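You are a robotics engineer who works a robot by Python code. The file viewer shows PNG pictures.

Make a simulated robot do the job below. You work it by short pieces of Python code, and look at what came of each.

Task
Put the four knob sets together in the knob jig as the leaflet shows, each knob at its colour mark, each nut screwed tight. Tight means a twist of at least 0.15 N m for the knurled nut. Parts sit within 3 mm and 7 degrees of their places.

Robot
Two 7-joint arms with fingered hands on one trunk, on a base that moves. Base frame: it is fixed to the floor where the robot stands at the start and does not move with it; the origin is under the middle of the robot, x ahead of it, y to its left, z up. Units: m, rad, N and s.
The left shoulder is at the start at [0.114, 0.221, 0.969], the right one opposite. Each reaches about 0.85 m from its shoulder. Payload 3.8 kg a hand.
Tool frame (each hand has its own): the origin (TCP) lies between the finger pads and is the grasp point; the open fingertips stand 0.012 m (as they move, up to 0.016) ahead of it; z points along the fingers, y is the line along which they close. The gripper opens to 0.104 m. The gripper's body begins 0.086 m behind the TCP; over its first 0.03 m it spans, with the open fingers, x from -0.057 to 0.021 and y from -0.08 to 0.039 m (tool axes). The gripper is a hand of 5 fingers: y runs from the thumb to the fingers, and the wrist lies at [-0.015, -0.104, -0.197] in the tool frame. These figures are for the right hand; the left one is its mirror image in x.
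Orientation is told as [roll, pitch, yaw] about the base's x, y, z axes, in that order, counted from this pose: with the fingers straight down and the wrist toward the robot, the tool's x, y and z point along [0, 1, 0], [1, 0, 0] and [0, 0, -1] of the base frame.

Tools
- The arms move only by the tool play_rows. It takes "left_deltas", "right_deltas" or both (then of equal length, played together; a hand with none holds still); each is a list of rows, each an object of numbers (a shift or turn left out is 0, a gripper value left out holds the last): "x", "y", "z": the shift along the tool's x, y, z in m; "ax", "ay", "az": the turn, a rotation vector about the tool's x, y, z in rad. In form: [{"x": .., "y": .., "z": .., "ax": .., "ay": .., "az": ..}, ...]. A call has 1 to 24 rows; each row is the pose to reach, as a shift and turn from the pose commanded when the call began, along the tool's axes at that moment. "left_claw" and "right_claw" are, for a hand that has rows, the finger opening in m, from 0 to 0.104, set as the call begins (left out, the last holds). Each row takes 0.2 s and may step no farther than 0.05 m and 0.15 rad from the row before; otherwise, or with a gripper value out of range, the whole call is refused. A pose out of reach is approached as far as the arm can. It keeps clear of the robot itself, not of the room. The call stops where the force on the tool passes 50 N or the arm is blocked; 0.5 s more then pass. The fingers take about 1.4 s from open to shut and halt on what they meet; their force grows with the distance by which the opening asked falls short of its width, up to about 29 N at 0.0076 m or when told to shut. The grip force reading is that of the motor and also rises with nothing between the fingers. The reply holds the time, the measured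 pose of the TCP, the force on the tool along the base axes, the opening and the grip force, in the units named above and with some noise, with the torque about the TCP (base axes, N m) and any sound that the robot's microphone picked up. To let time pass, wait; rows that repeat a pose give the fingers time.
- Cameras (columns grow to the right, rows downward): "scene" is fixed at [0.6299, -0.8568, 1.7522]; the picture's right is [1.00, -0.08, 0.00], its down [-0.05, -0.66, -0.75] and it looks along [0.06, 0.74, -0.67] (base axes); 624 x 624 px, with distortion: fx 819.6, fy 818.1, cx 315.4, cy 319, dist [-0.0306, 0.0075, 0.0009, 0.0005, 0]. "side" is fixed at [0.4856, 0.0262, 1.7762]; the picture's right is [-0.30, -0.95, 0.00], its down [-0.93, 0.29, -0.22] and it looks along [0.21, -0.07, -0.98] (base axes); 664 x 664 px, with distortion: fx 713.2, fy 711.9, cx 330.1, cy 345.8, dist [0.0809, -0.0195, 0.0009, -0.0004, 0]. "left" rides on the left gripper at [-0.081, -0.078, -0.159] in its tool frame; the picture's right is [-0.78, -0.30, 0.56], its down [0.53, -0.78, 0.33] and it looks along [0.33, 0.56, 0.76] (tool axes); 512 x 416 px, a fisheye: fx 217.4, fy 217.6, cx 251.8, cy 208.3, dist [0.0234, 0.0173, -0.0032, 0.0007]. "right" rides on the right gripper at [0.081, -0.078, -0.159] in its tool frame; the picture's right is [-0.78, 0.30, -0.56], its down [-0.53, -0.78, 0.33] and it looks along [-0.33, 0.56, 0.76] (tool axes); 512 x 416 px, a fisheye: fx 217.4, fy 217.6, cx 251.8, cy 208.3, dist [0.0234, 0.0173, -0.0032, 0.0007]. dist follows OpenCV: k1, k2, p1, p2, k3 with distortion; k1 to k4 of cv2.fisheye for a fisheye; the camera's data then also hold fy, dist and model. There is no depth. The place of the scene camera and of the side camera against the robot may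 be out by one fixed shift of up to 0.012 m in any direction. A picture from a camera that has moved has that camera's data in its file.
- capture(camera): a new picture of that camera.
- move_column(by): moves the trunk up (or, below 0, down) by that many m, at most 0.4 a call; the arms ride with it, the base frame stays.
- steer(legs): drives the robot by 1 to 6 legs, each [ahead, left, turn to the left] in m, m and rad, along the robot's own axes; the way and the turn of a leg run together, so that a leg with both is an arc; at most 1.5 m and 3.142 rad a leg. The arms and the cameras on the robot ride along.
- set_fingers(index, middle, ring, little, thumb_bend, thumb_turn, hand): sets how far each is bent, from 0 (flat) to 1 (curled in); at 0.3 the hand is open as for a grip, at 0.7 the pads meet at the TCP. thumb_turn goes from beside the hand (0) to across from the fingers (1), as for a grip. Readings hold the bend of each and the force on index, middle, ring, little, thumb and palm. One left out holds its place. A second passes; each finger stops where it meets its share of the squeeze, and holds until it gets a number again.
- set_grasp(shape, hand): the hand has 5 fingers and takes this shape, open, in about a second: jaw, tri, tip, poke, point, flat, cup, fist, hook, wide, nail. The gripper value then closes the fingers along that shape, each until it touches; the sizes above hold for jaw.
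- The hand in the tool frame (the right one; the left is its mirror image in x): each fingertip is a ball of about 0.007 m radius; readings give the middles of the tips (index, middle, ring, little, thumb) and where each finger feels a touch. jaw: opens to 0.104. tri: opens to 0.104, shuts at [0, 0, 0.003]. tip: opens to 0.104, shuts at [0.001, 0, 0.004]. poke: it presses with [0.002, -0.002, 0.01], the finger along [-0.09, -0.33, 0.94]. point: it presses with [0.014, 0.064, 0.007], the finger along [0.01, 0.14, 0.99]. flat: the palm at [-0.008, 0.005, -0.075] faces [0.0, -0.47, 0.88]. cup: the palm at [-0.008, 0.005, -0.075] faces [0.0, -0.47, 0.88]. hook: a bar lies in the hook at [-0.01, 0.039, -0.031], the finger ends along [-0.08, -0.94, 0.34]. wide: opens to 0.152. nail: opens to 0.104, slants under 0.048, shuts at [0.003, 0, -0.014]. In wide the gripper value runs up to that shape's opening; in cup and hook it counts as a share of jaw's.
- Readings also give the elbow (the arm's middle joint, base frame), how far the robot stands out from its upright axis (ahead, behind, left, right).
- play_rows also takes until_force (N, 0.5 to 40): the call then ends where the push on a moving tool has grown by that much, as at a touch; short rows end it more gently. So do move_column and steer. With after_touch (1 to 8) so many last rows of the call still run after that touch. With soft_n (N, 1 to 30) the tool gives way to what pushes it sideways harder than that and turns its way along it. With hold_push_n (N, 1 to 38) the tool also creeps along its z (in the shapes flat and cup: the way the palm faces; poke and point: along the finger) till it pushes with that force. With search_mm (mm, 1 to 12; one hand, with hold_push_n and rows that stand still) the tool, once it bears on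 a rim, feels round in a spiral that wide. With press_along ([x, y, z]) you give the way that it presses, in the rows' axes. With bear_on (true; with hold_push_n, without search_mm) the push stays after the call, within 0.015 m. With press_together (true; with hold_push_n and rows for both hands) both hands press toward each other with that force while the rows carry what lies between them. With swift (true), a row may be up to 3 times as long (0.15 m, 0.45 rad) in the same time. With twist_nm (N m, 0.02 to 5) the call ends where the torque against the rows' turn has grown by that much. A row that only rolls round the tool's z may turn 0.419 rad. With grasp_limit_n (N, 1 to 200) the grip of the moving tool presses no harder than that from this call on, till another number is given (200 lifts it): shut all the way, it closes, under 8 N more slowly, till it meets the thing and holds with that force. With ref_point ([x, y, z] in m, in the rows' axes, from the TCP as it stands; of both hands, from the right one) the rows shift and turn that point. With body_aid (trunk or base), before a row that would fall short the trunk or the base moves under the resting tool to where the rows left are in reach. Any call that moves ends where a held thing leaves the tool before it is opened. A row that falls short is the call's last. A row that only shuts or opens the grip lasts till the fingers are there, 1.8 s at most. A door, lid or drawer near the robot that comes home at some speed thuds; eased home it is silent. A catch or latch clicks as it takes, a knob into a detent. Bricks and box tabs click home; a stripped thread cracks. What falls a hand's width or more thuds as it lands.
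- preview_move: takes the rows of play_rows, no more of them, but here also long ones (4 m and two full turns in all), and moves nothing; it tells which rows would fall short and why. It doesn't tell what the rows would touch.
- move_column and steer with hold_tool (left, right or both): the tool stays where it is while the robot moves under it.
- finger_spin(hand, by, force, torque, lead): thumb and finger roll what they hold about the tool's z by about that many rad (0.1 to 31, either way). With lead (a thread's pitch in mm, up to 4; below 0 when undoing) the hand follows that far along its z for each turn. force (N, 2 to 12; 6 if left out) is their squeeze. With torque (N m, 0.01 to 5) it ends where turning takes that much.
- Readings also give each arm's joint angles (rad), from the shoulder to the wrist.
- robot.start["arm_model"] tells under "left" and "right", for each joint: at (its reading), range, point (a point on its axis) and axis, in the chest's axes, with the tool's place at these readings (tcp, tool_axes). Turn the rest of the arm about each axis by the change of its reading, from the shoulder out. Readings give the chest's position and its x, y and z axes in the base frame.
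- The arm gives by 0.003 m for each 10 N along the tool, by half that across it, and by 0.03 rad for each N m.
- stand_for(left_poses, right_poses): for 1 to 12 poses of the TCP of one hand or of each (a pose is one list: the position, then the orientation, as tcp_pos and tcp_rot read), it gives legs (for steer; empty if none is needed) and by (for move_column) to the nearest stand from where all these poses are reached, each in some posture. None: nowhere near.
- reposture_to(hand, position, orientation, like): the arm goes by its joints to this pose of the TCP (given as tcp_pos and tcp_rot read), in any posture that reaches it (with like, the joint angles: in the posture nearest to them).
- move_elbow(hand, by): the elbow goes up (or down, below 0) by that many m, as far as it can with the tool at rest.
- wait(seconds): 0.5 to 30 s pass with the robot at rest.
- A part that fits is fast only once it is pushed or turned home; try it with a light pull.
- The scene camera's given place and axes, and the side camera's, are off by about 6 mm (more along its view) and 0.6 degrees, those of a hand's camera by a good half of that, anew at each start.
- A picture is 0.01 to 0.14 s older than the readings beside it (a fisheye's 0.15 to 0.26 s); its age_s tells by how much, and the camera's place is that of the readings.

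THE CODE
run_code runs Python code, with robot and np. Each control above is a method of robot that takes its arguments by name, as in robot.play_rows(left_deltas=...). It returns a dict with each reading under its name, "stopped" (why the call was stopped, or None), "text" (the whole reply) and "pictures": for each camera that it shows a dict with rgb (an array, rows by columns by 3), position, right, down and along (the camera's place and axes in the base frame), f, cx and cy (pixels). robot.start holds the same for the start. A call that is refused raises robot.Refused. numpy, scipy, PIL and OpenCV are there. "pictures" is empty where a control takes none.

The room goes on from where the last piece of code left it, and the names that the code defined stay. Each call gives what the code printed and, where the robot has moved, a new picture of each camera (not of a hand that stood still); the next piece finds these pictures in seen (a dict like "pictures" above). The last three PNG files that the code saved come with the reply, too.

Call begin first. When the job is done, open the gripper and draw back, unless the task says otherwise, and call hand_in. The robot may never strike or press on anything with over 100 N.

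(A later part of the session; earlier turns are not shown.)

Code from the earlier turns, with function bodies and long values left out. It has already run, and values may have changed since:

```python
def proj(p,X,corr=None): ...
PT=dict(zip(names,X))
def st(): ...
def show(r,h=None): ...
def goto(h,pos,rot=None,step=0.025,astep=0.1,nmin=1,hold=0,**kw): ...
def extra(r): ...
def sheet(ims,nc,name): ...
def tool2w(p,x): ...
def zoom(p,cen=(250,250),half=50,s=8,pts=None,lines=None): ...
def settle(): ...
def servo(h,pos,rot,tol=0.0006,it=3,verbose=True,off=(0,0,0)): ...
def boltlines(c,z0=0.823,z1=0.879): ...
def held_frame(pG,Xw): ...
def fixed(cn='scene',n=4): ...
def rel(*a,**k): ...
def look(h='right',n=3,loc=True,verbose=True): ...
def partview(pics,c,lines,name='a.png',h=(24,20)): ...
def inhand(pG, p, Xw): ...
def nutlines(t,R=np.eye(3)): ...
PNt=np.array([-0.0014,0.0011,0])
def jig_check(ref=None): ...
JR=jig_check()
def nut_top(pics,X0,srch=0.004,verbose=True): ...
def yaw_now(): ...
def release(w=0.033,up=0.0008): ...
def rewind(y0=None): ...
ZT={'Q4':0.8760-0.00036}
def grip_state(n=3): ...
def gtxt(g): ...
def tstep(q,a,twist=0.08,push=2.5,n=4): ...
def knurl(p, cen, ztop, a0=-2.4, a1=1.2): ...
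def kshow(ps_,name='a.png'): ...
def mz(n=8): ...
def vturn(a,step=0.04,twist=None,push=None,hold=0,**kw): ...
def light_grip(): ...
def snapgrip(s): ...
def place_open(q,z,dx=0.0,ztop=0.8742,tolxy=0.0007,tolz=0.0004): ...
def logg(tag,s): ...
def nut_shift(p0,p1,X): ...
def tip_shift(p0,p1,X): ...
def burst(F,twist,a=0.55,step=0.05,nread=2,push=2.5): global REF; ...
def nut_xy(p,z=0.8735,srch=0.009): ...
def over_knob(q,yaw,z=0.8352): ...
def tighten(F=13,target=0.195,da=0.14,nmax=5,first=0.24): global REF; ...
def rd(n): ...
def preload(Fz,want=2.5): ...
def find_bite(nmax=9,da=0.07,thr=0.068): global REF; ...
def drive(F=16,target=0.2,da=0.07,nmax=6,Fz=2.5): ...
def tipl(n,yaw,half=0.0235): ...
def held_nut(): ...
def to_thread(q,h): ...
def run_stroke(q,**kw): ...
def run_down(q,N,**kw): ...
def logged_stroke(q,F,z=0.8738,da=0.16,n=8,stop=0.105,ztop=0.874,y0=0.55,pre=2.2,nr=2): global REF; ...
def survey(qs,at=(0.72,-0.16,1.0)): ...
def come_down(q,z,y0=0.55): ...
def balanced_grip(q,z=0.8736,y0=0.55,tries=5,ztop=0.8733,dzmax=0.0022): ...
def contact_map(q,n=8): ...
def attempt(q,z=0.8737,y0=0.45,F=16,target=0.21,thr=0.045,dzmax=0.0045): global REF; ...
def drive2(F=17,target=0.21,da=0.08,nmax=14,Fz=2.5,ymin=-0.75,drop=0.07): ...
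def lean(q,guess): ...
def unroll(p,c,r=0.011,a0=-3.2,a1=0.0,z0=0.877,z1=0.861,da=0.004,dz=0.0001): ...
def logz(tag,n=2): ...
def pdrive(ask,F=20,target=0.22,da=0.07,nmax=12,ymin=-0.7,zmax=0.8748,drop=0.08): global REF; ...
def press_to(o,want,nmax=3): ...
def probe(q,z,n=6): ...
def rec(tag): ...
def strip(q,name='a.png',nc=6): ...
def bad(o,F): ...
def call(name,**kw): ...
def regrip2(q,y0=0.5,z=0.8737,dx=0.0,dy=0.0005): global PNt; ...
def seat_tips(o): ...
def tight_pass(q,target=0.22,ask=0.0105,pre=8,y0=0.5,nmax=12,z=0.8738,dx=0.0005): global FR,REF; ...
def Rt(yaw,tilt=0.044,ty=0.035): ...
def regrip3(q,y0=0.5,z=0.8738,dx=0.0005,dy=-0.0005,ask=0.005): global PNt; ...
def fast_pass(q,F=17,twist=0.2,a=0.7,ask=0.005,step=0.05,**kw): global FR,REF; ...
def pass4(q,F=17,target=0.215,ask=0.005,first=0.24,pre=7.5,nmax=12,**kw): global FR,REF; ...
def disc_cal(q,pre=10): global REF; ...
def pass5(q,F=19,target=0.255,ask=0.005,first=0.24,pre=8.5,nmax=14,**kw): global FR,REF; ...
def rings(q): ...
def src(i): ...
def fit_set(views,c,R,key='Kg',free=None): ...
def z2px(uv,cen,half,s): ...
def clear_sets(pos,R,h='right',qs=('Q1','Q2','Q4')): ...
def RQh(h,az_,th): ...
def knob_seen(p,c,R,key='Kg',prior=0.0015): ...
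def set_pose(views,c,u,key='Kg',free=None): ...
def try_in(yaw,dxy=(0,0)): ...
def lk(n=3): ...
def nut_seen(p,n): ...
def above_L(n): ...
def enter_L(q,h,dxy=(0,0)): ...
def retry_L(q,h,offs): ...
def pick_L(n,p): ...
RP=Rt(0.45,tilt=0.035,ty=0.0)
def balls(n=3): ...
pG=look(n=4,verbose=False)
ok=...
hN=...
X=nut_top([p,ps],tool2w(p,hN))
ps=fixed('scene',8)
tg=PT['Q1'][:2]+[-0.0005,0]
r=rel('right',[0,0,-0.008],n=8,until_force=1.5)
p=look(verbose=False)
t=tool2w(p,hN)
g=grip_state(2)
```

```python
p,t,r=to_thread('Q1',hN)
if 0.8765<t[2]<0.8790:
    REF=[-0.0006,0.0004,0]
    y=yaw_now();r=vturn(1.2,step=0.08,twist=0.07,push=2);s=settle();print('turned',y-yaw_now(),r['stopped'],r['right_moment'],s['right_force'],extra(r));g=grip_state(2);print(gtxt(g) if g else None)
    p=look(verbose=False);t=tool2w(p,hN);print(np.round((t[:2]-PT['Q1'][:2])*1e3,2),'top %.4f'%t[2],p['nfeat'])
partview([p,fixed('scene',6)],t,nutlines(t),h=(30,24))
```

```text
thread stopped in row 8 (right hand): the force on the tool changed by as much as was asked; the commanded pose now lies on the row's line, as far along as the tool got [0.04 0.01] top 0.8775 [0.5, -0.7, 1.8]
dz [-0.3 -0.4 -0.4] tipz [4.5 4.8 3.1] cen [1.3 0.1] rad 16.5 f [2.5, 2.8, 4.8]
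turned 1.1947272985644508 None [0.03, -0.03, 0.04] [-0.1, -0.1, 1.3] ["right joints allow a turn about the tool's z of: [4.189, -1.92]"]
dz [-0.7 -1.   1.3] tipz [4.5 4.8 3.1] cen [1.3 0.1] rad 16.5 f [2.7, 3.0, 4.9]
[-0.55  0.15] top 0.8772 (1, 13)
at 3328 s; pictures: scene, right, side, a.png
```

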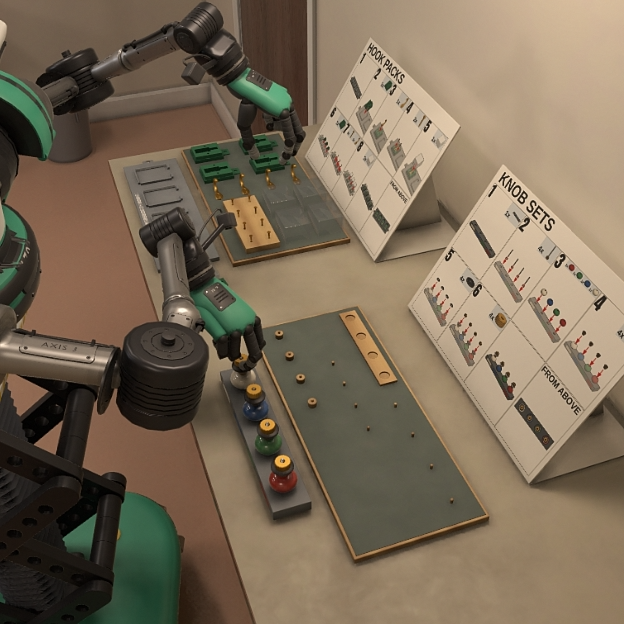

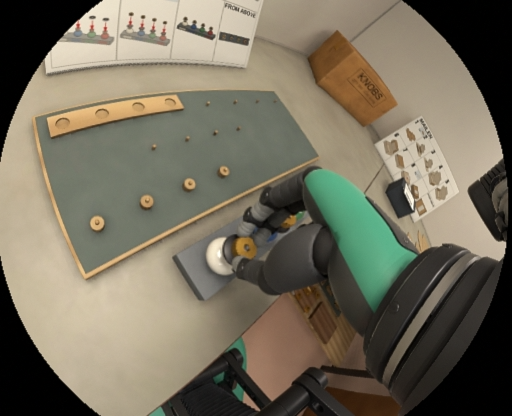

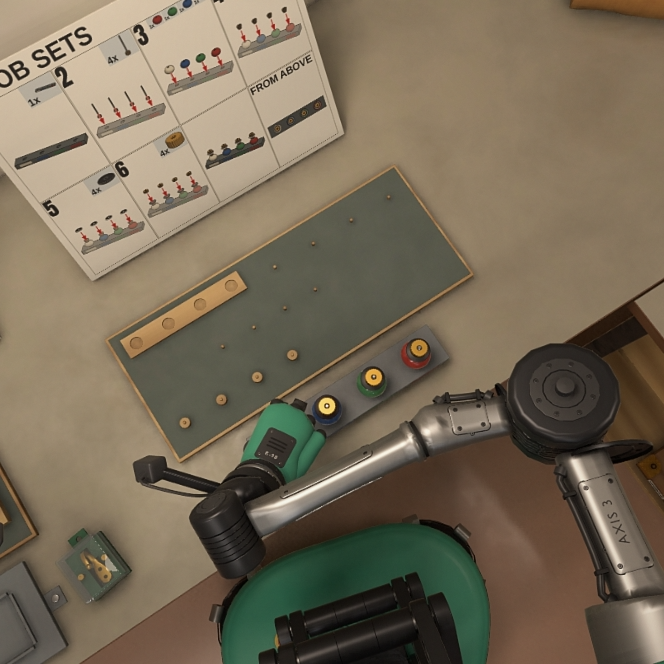

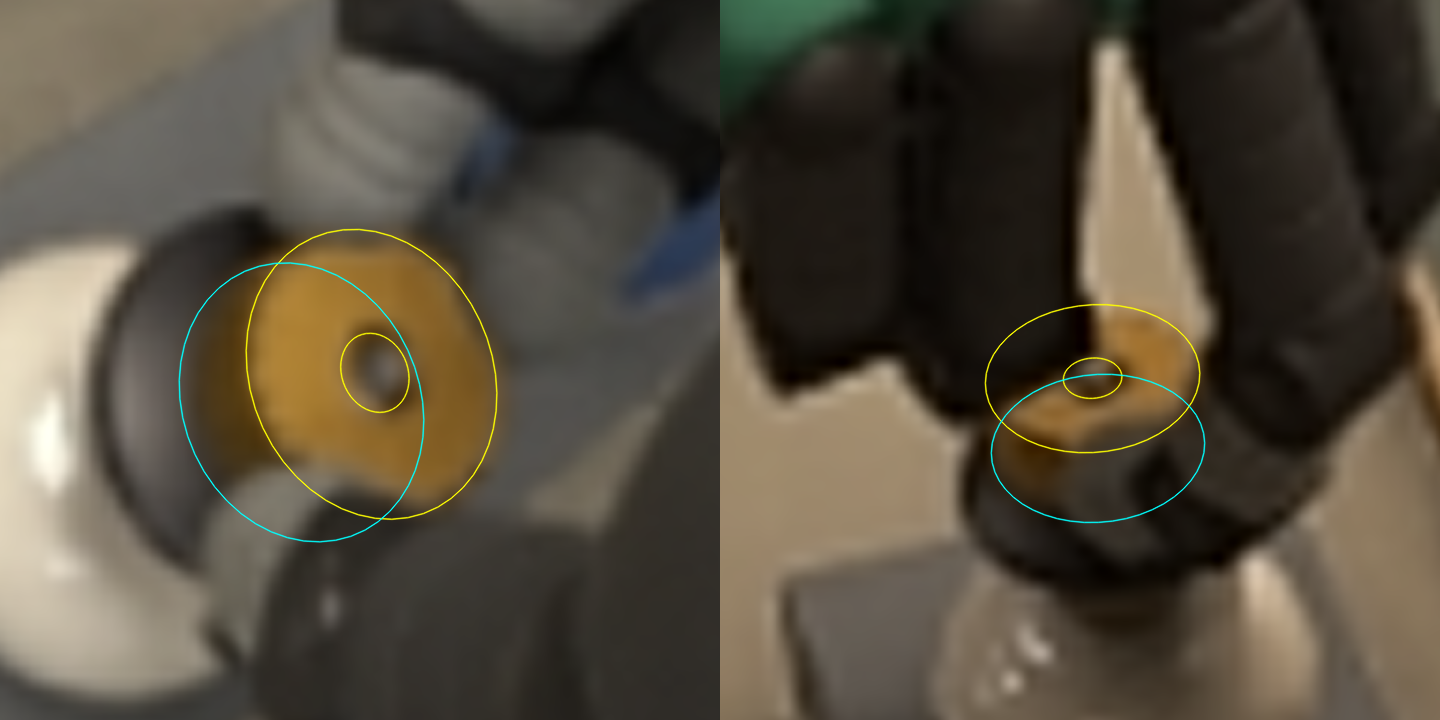

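```python
ZT['Q1']=0.8775
release();vturn(yaw_now()-0.55,step=0.14);settle()
p=servo('right',np.r_[PT['Q1'][:2],0.8762-0.0035],Rt(0.55),off=PNt+[0,0,0.0035],tol=0.001,it=1)
run_down('Q1',3);show(st(),'right')
```

```text
servo err [ 0.28  0.53 -3.34] [-31.2 -31.   -0.8]
 servo err [ 0.08 -0.09  0.04] [ 2.  -2.  -1.3]
  err [ 0.  -0.2 -0.1] k 0 nut [-1.  -0.4] s 2.4
   turned 1.41  M 0.050 Fz 2.7 dz [-0.2 -0.9  0.4] [-0.8 -1.5 -0.3] f [5.3, 3.3, 7.1] est top 0.8773 
  err [0.4 0.5 0.4] k 2 nut [-0.6 -0. ] s 2.8
   turned 1.40  M 0.025 Fz 1.6 dz [-0.5  0.   0.2] [-1.2  0.4  0.1] f [2.8, 3.7, 5.7] est top 0.8771 
  err [-0.  -0.3  0.5] k 3 nut [-0.9  0.2] s 2.5
   turned 1.40  M 0.025 Fz 1.9 dz [ 1.5  1.1 -0.3] [ 1.1 -0.8  0.6] f [4.4, 4.5, 6.7] est top 0.8769 
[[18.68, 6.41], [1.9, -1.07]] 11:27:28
t=3375.3 stopped=None
 right pos [0.58   0.0637 0.8765] rot [-0.04  -0.042  0.551] F [-0.3, -0.1, -0.6] M [0.0, 0.03, 0.01] w 0.0313 gf 0.1 ff [0.0, 0.0, 0.1, 0.0, 0.1, 0.0] q [ 1.94  0.48 -2.15  2.21 -2.46  0.94 -1.58]
at 3375 s; pictures: scene, right, side, a.png
```

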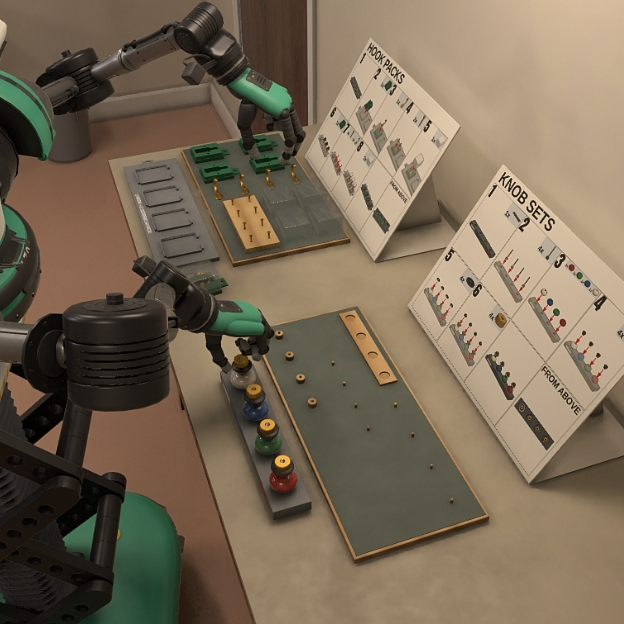

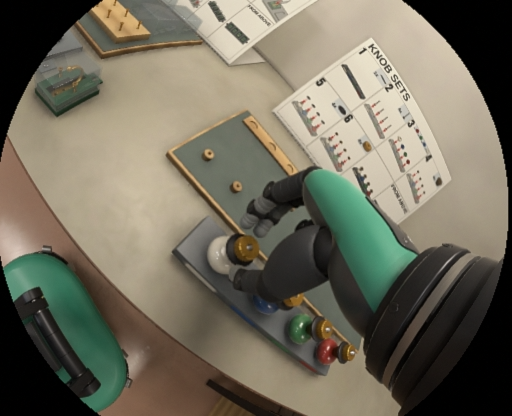

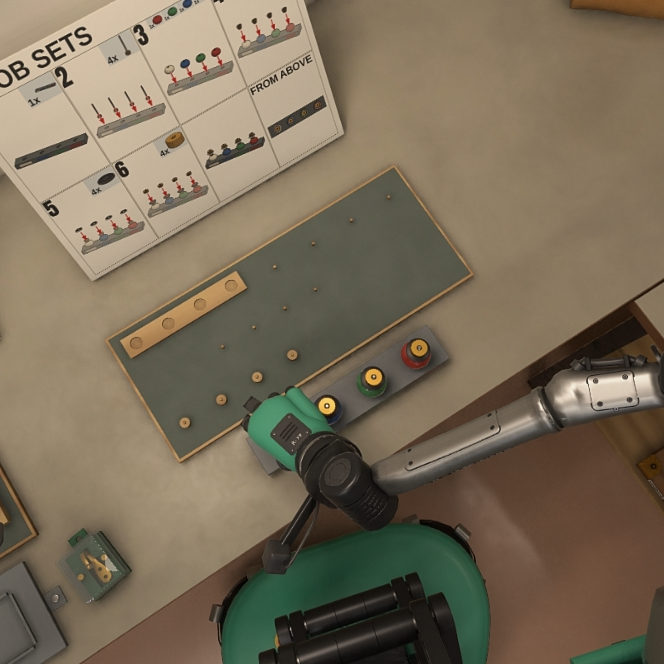

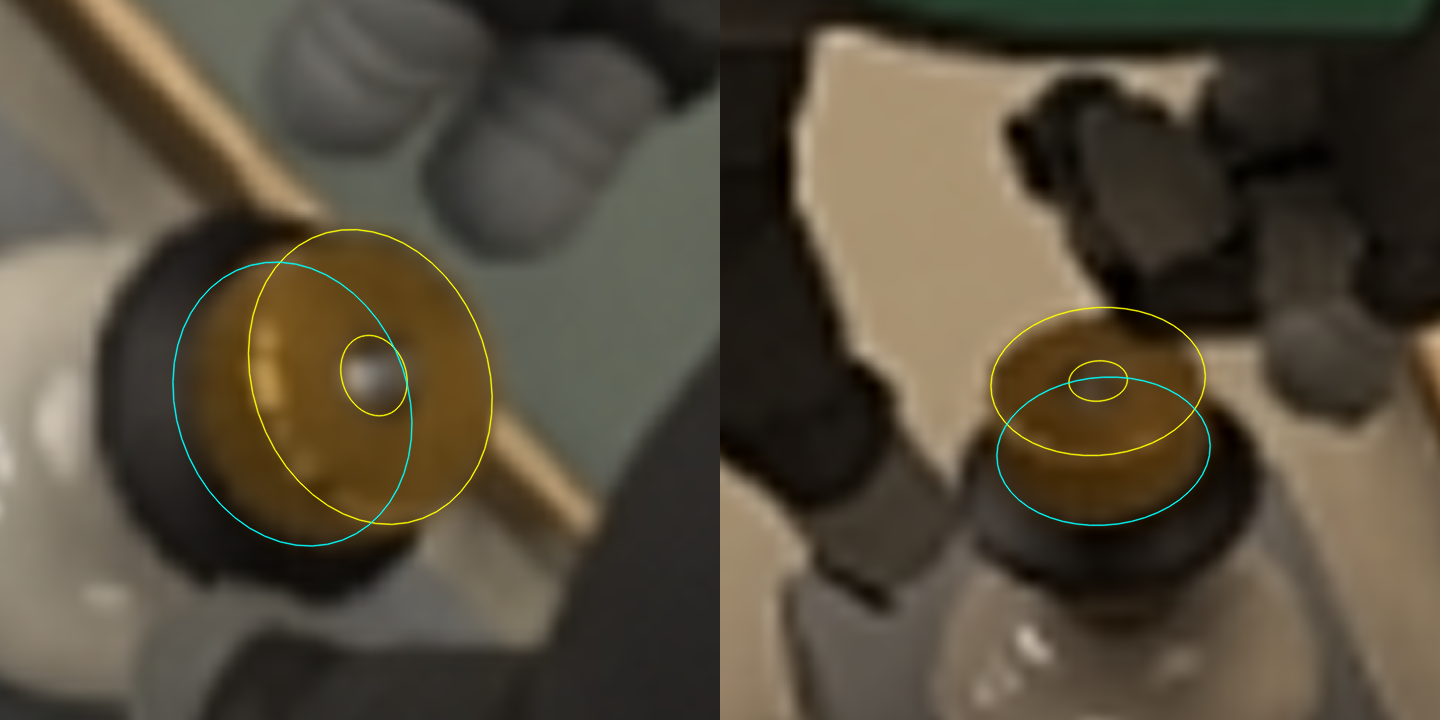

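```python
run_down('Q1',7)
```

```text
err [ 0.6 -0.1  0. ] k 2 nut [-0.4  0.1] s 2.7
   turned 1.40  M 0.015 Fz 1.0 dz [-0.2 -1.1  0. ] [-0.4 -0.1  0.4] f [4.7, 3.2, 6.5] est top 0.8768 
  err [0.6 0.2 0.3] k 2 nut [-0.9 -0.5] s 2.5
   turned 1.40  M 0.035 Fz 1.8 dz [-0.3  0.2  0.6] [-0.1 -0.7  1.6] f [3.9, 2.5, 5.0] est top 0.8766 
  err [0.6 0.3 0.3] k 3 nut [-0.8 -0.5] s 2.3
   turned 1.40  M 0.035 Fz 3.4 dz [0.  1.6 0.2] [0.3 0.5 0.8] f [3.9, 3.3, 5.9] est top 0.8764 
  err [-0.   0.1  0.4] k 2 nut [-0.9 -0.2] s 2.5
   turned 1.40  M -0.010 Fz 0.3 dz [0.5 0.6 0.5] [-0.8 -0.8  0.1] f [2.9, 4.4, 6.1] est top 0.8762 
  err [-0.4  0.5  0.1] k 0 nut [-0.6 -0.1] s 2.4
   turned 1.40  M 0.010 Fz 2.0 dz [-0.1 -0.2  0.4] [ 0.  -1.   0.9] f [5.3, 3.3, 7.5] est top 0.8760 
  err [-0.1 -0.1  0.4] k 6 nut [-0.9  0.4] s 2.7
   turned 1.40  M 0.035 Fz 3.4 dz [ 0.2 -0.9  0.1] [2.1 1.8 0.7] f [5.0, 3.1, 6.3] est top 0.8758 
  err [-0.5  0.3  0.3] k 2 nut [-0.8  0.4] s 2.3
   turned 1.40  M 0.020 Fz 1.3 dz [ 1.  -1.4 -1. ] [ 2.2 -1.3 -0.4] f [6.2, 2.1, 5.0] est top 0.8756 
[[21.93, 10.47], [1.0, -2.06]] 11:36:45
at 3469 s; pictures: scene, side, a.png
```

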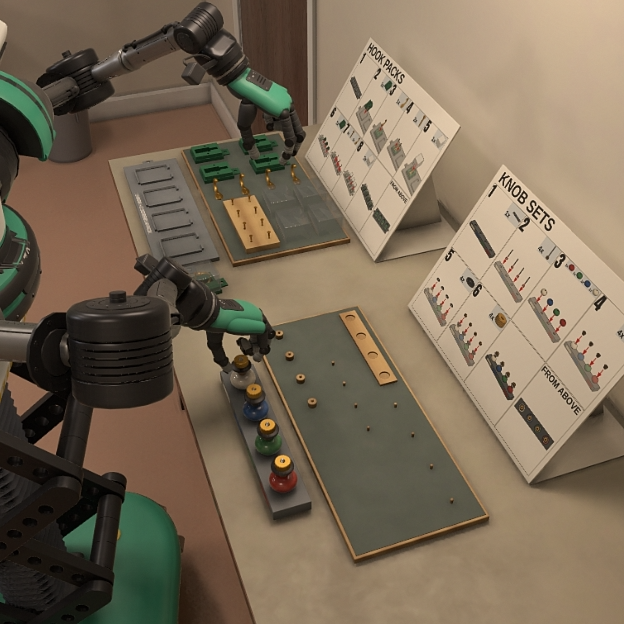

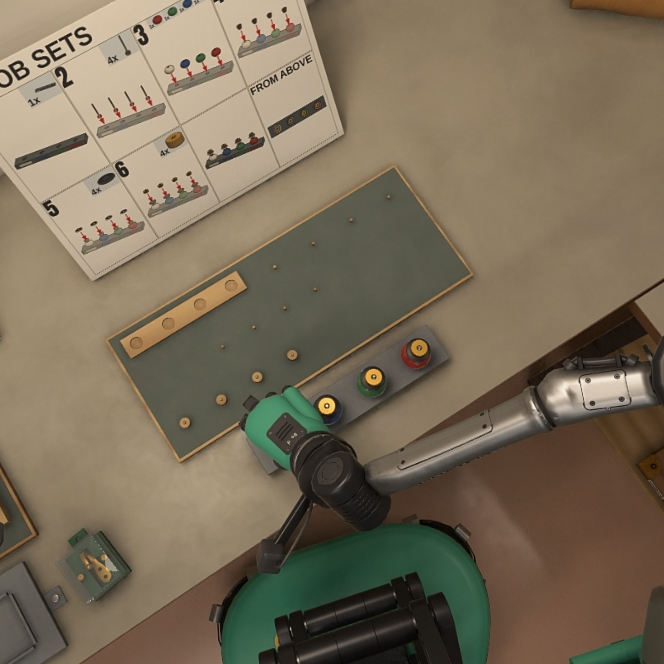

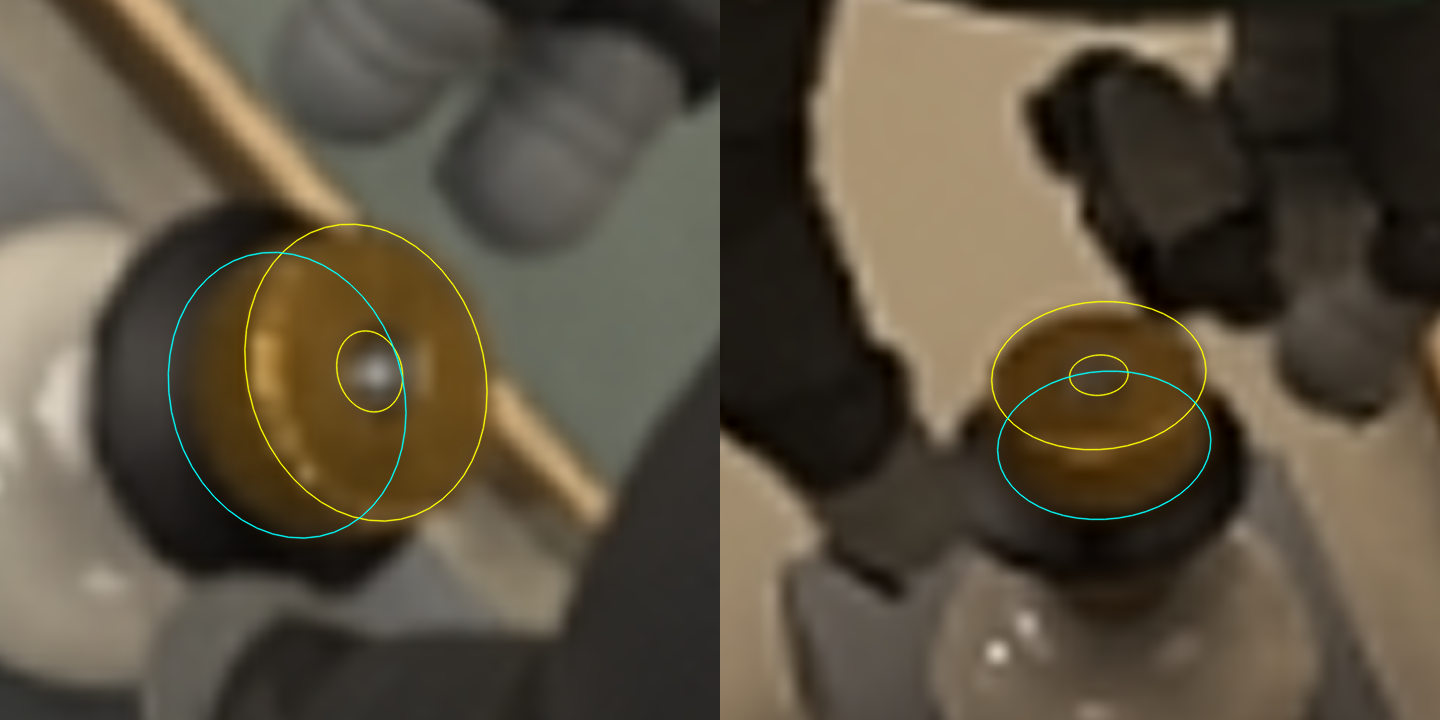

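```python
print(st()['right_tcp_rot'])
PT['Q1']=PT['Q1']+[-0.0006,0,0]
p=servo('right',np.r_[PT['Q1'][:2],0.8745-0.0035],Rt(0.55),off=PNt+[0,0,0.0035],tol=0.001,it=1)
p=look(n=5,verbose=False);X=nut_top([p,fixed('scene',8)],np.r_[PT['Q1'][:2],0.8756])
run_down('Q1',4);print(st()['right_tcp_rot'])
```

```text
[-0.063, -0.022, 0.551]
 servo err [-1.08  0.18  0.3 ] [38.4 -4.8  1.1]
 servo err [ 0.17 -0.08 -0.1 ] [ 3.4 -1.9  1.1]
  nut top [0.5803 0.0627 0.8756] [('right', [0.04, -0.68], 10.2, np.float64(2.4)), ('scene', [-2.75, 2.8], 10.0, np.float64(0.9))]
  err [ 0.2 -0.2 -0.3] k 0 nut [-0.2 -0.5] s 2.4
   turned 1.40  M 0.020 Fz 1.0 dz [-0.6  0.3  1. ] [ 0.4 -0.7  0.1] f [4.7, 2.5, 6.8] est top 0.8754 
  err [ 0.8 -0.3  0. ] k 0 nut [-0.3 -0.4] s 2.7
   turned 1.40  M 0.020 Fz 2.4 dz [-0.3  0.5 -0.8] [0.1 1.1 0.1] f [1.9, 4.2, 3.9] est top 0.8753 
  err [ 0.4 -0.4  0.1] k 1 nut [-0.3 -0.3] s 2.9
   turned 1.40  M 0.005 Fz 2.0 dz [0.4 1.1 1.3] [-1.3  0.5  0.5] f [4.5, 3.9, 7.3] est top 0.8751 
  err [-0.1  0.2 -0.5] k 0 nut [-0.2 -0.2] s 2.9
   turned 1.40  M 0.000 Fz 1.2 dz [ 1.2  0.4 -0.5] [ 1.   1.2 -0.5] f [4.7, 3.0, 4.9] est top 0.8749 
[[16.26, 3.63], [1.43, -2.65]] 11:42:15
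[-0.036, -0.033, 0.549]
at 3520 s; pictures: scene, side, a.png
```

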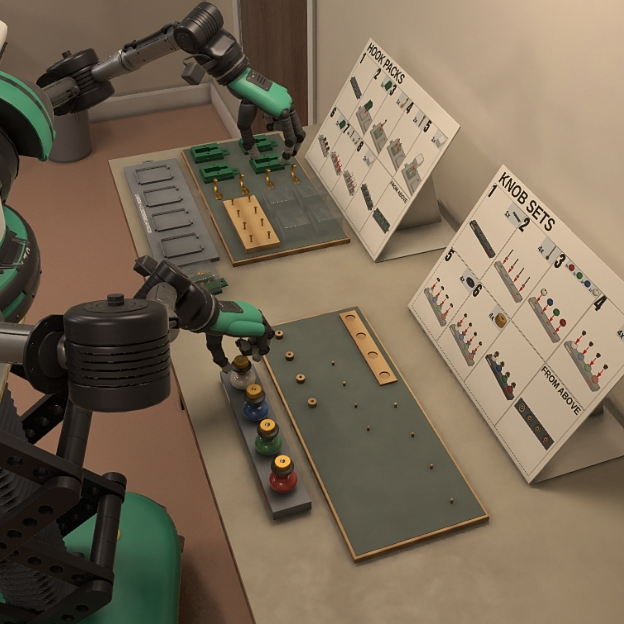

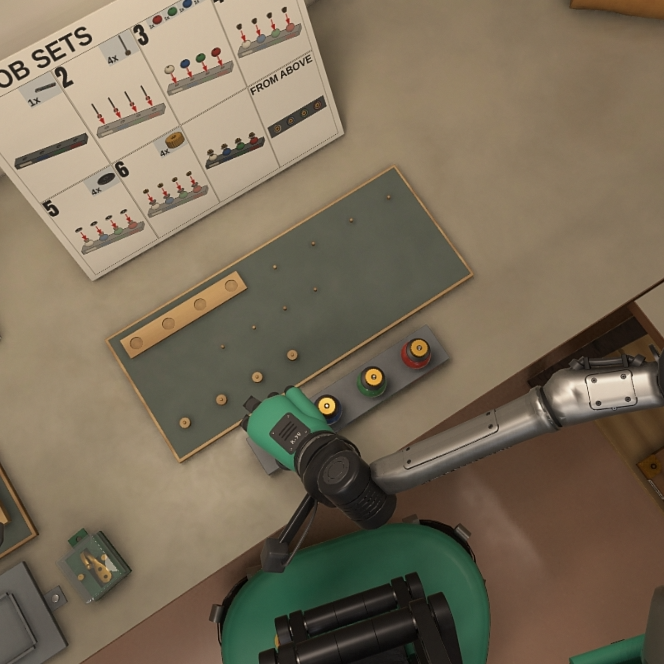

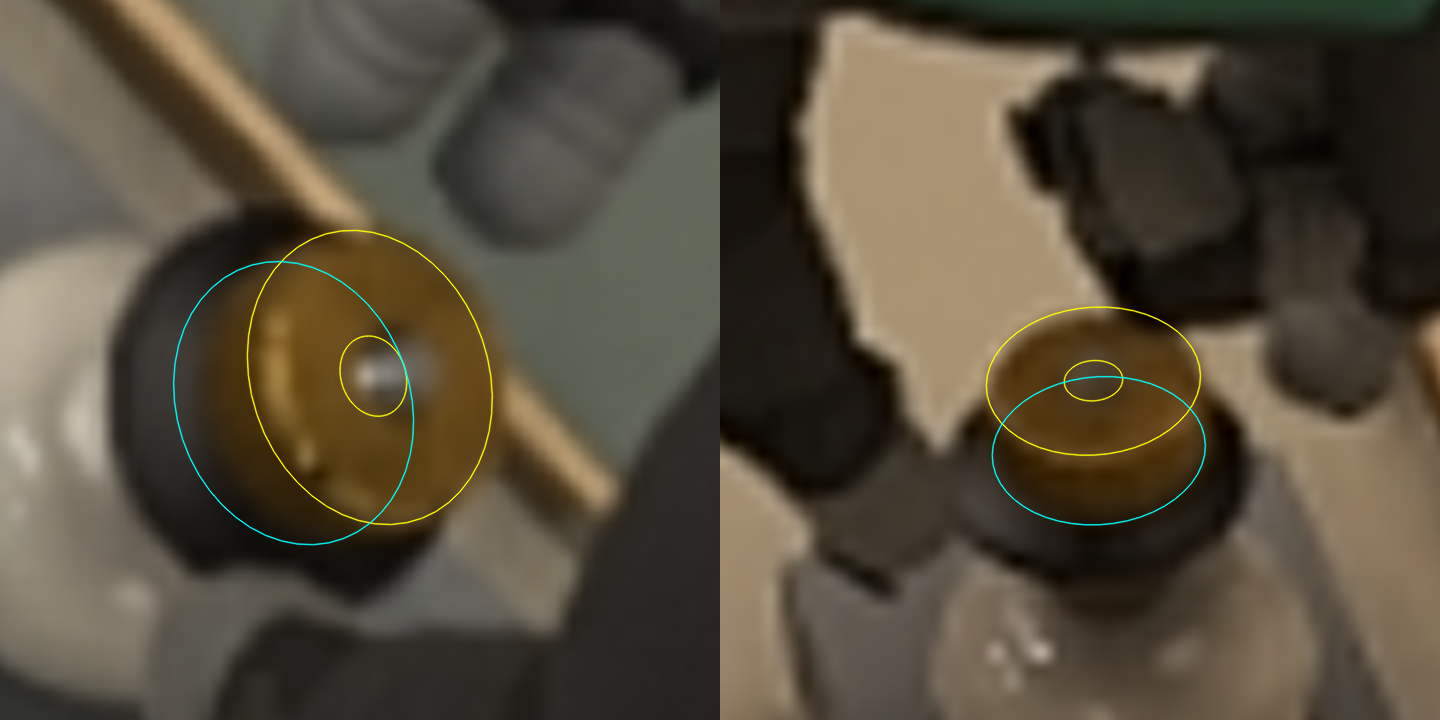

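```python
run_down('Q1',7);print(st()['right_tcp_rot'])
```

```text
err [-0.  -0.5 -0.1] k 0 nut [ 0.2 -0.4] s 2.6
   turned 1.40  M 0.030 Fz 3.6 dz [0.  0.3 0.6] [3.3 1.3 0.3] f [4.8, 4.9, 6.3] est top 0.8747 
  err [0.1 0.6 0.2] k 2 nut [ 0.3 -0.4] s 2.6
   turned 1.40  M 0.010 Fz 0.3 dz [ 0.2 -1.7  0.7] [ 2.6 -0.7  1. ] f [5.2, 3.8, 6.5] est top 0.8745 
  err [-0.3  0.3  0.1] k 0 nut [-0.3 -0.2] s 2.4
   turned 1.40  M 0.025 Fz 2.3 dz [-0.7 -1.9  0.9] [2.  0.9 0.4] f [4.5, 3.0, 7.1] est top 0.8743 
  err [0.2 0.3 0.4] k 0 nut [-0.1  0.1] s 2.8
   turned 1.40  M 0.020 Fz 1.2 dz [-1.   0.8 -1.5] [-0.1  1.9  0.8] f [3.2, 4.7, 5.9] est top 0.8741 
  err [-0.2  0.2  0. ] k 2 nut [ 0.1 -0. ] s 2.8
   turned 1.40  M 0.030 Fz 2.9 dz [-0.5 -0.1  0.7] [-0.6  4.3  0.6] f [4.1, 7.6, 6.9] est top 0.8739 
  err [ 0.3 -0.7 -0.3] k 0 nut [0.2 0.1] s 2.9
   turned 1.40  M 0.035 Fz 1.9 dz [ 0.1 -0.6  0.5] [ 0.3  1.9 -0.1] f [2.4, 3.7, 4.2] est top 0.8738 
  err [ 0.2  0.4 -0.2] k 2 nut [-0.2 -0.2] s 2.9
   turned 1.40  M 0.040 Fz 0.8 dz [ 0.7  1.5 -0.7] [ 0.3  2.3 -0.7] f [3.1, 3.2, 5.1] est top 0.8736 
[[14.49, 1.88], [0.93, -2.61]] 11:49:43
[-0.041, -0.017, 0.548]
at 3608 s; pictures: scene, side, a.png
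```

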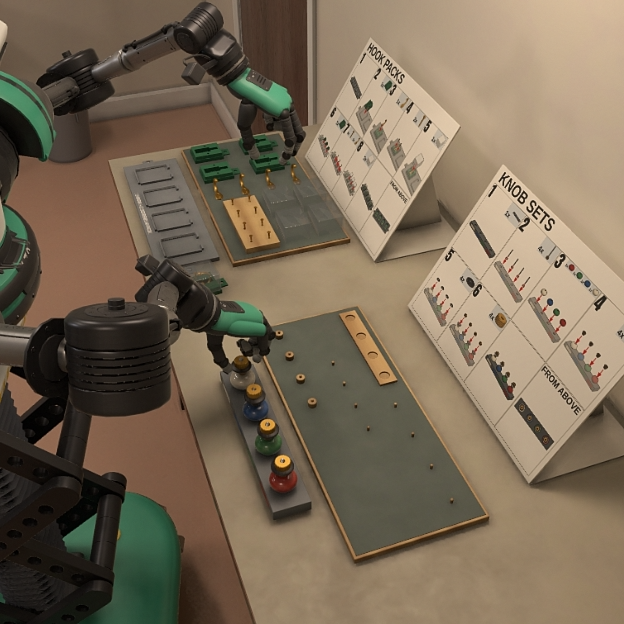

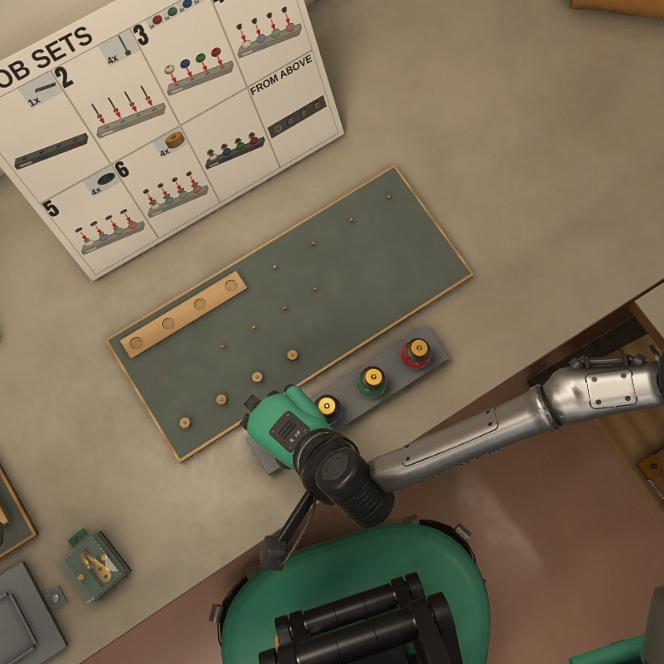

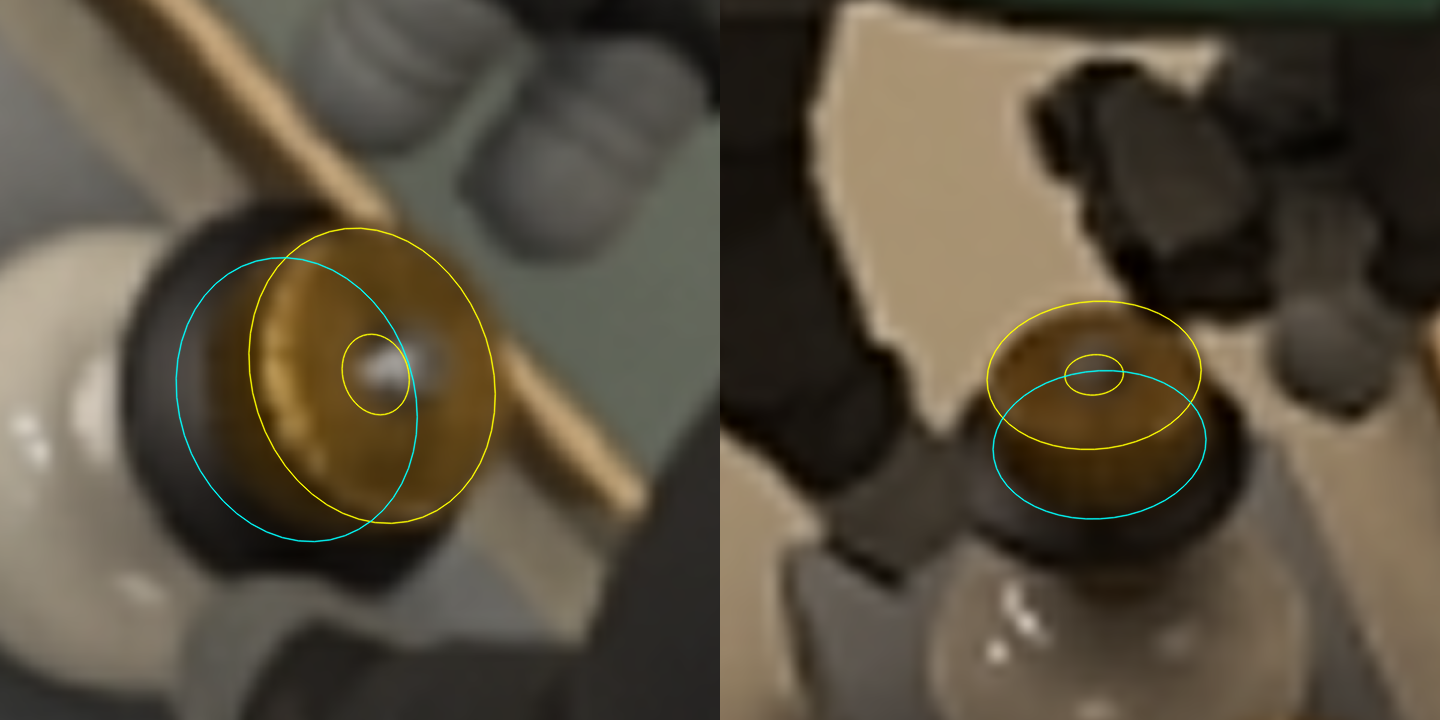

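```python
ZT['Q1']=0.8742
p=servo('right',np.r_[PT['Q1'][:2],0.8740-0.0035],Rt(0.55),off=PNt+[0,0,0.0035],tol=0.001,it=1)
run_down('Q1',3);print(st()['right_tcp_rot'])
```

```text
servo err [-0.47  1.35  0.74] [ 20.1 -19.6   2.9]
 servo err [-0.04 -0.1  -0.23] [ 3.7 -9.9  2.8]
  err [ 0.1 -0.1 -0.5] k 0 nut [-0.2 -0.7] s 3.1
   turned 1.39  M 0.065 Fz 2.3 dz [ 0.1 -1.4 -0.9] [ 2.5 -0.1  3.2] f [5.4, 2.9, 4.4] est top 0.8740 
stop: torque
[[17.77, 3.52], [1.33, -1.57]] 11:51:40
[-0.025, -0.039, 0.545]
at 3623 s; pictures: scene, side, a.png
```

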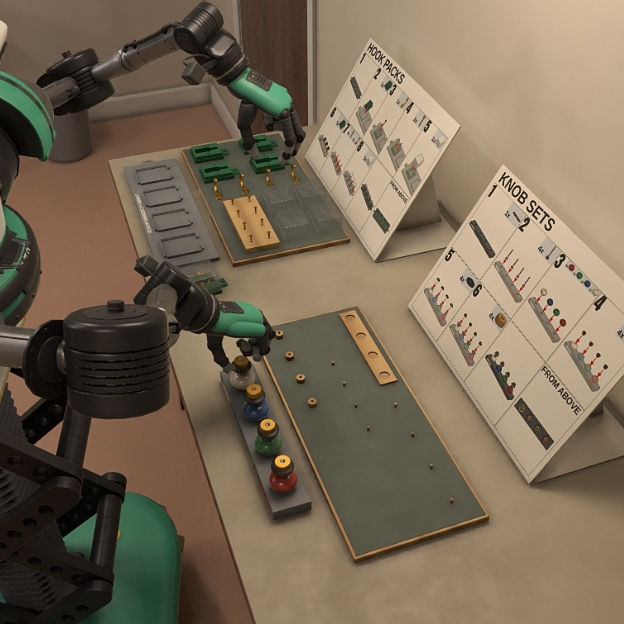

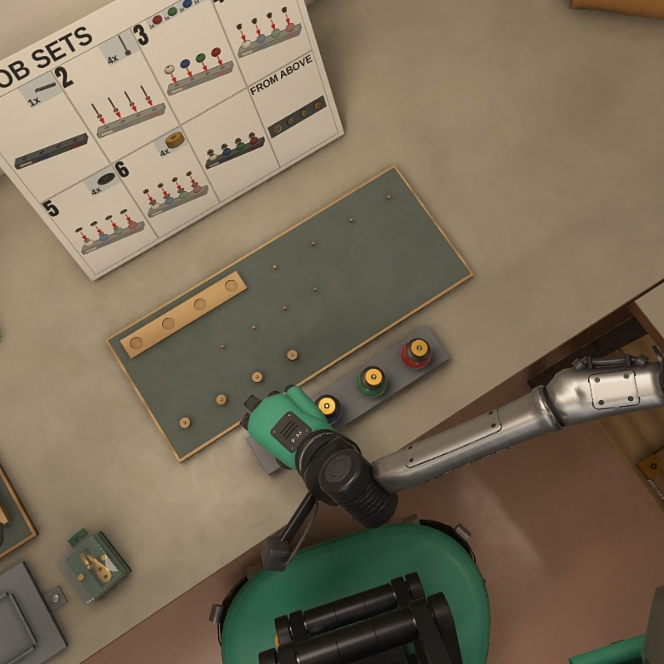

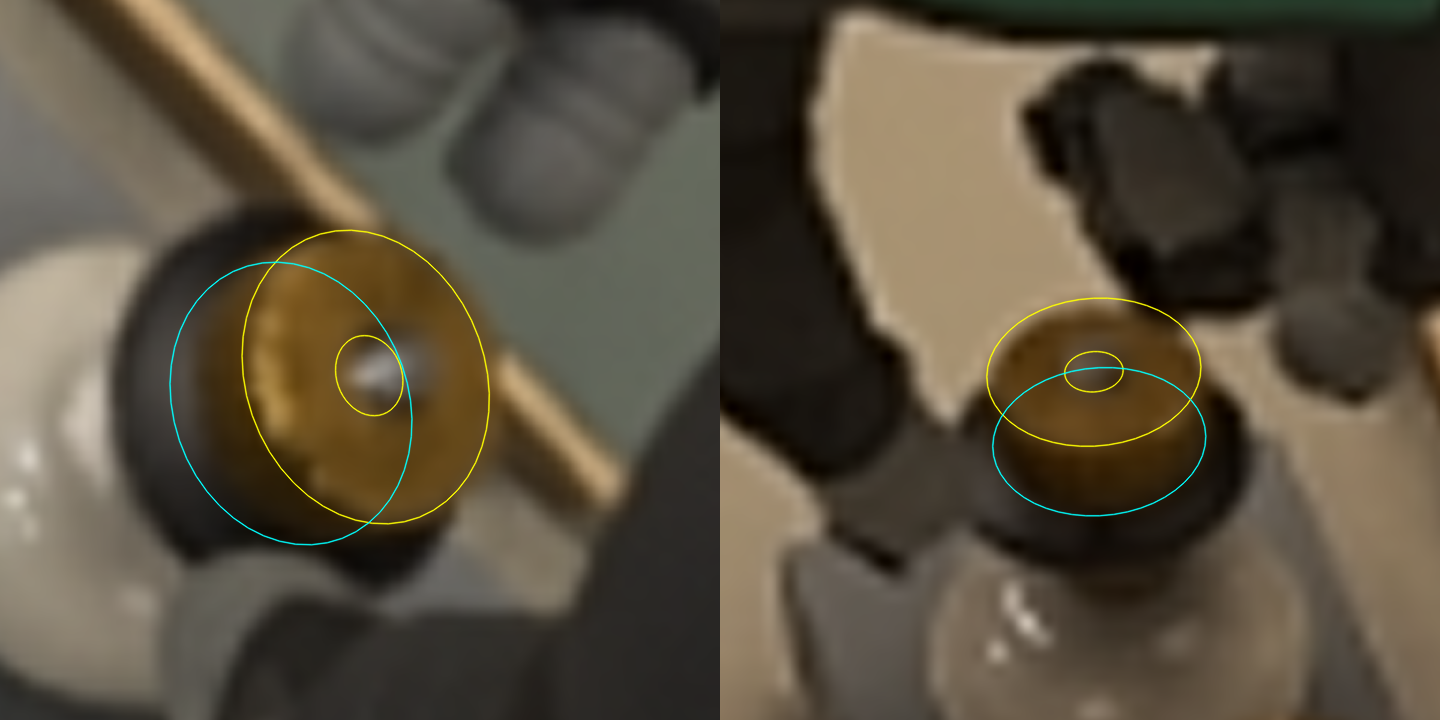

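```python
out,pR,ps,pS=survey(['Q1','Q2','Q3','Q4'],at=(0.70,-0.10,1.0));print(jig_check(JR))
partview([pR,ps,pS],out['Q2'],nutlines(out['Q2']),h=(20,20));show(st(),'right')
```

```text
nut top [0.5808 0.0627 0.8722] [('right', [0.01, 0.26], 10.5, np.float64(7.7)), ('side', [0.16, -0.14], 10.5, np.float64(8.5)), ('scene', [-0.2, -0.06], 10.0, np.float64(3.5))]
Q1 [0.51 0.09] top 0.8722
  nut top [ 0.5997 -0.0049  0.8772] [('right', [0.18, 0.0], 10.6, np.float64(7.9)), ('side', [0.03, 0.02], 10.4, np.float64(8.5)), ('scene', [-0.21, 0.03], 10.6, np.float64(5.4))]
Q2 [ 0.22 -0.22] top 0.8772
  nut top [ 0.6178 -0.0731  0.8738] [('right', [0.21, -0.16], 10.6, np.float64(7.6)), ('side', [-0.03, 0.07], 10.4, np.float64(8.1)), ('scene', [-0.27, -0.01], 10.6, np.float64(7.0))]
Q3 [-0.24 -1.  ] top 0.8738
  nut top [ 0.6363 -0.1405  0.8736] [('right', [0.06, 0.0], 10.7, np.float64(6.0)), ('side', [0.13, -0.03], 10.6, np.float64(6.8)), ('scene', [-0.23, -0.06], 10.6, np.float64(7.2))]
Q4 [-0.16 -0.85] top 0.8736
[[0.1, -1.66], [0.71, -1.62]]
t=3627.8 stopped=None
 right pos [ 0.7028 -0.0993  1.003 ] rot [0.001 0.009 0.305] F [-0.5, 0.0, -0.7] M [0.0, -0.02, 0.0] w 0.0311 gf 0.0 ff [0.0, 0.0, 0.0, 0.1, 0.0, 0.0] q [ 2.25  0.9  -2.16  1.99 -1.79  0.86 -2.26]
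at 3628 s; pictures: scene, right, side
```

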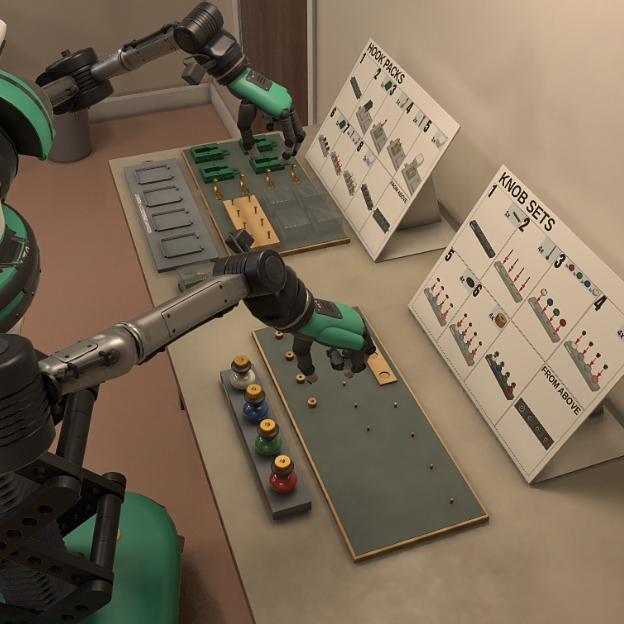

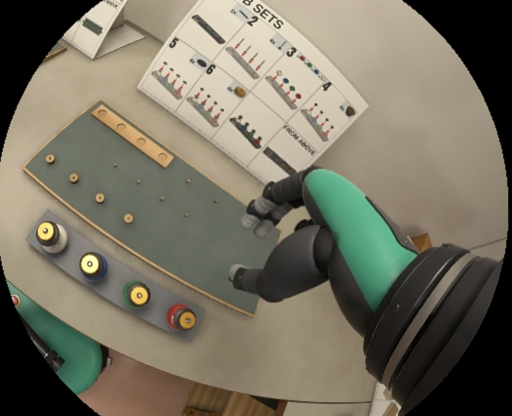

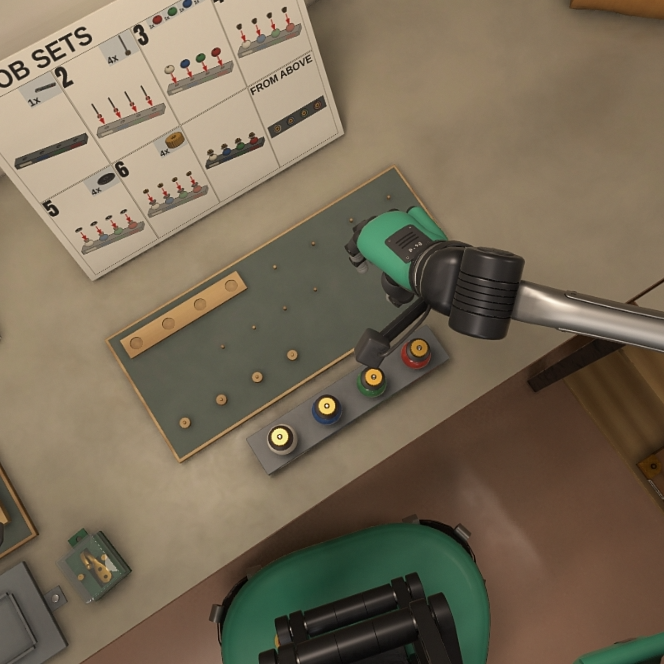

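```python
ims=[]
for pic,h in [(ps,20),(pR,20)]:
    for q in ['Q1','Q2','Q3','Q4']:
        X=np.r_[out[q][:2],0.8738];ims.append(zoom(pic,proj(pic,X-[0,0,0.008],pic['corr']),h,12,lines=nutlines(X)))
sheet(ims,4,'a.png')
```

```text
at 3628 s; pictures: a.png
```

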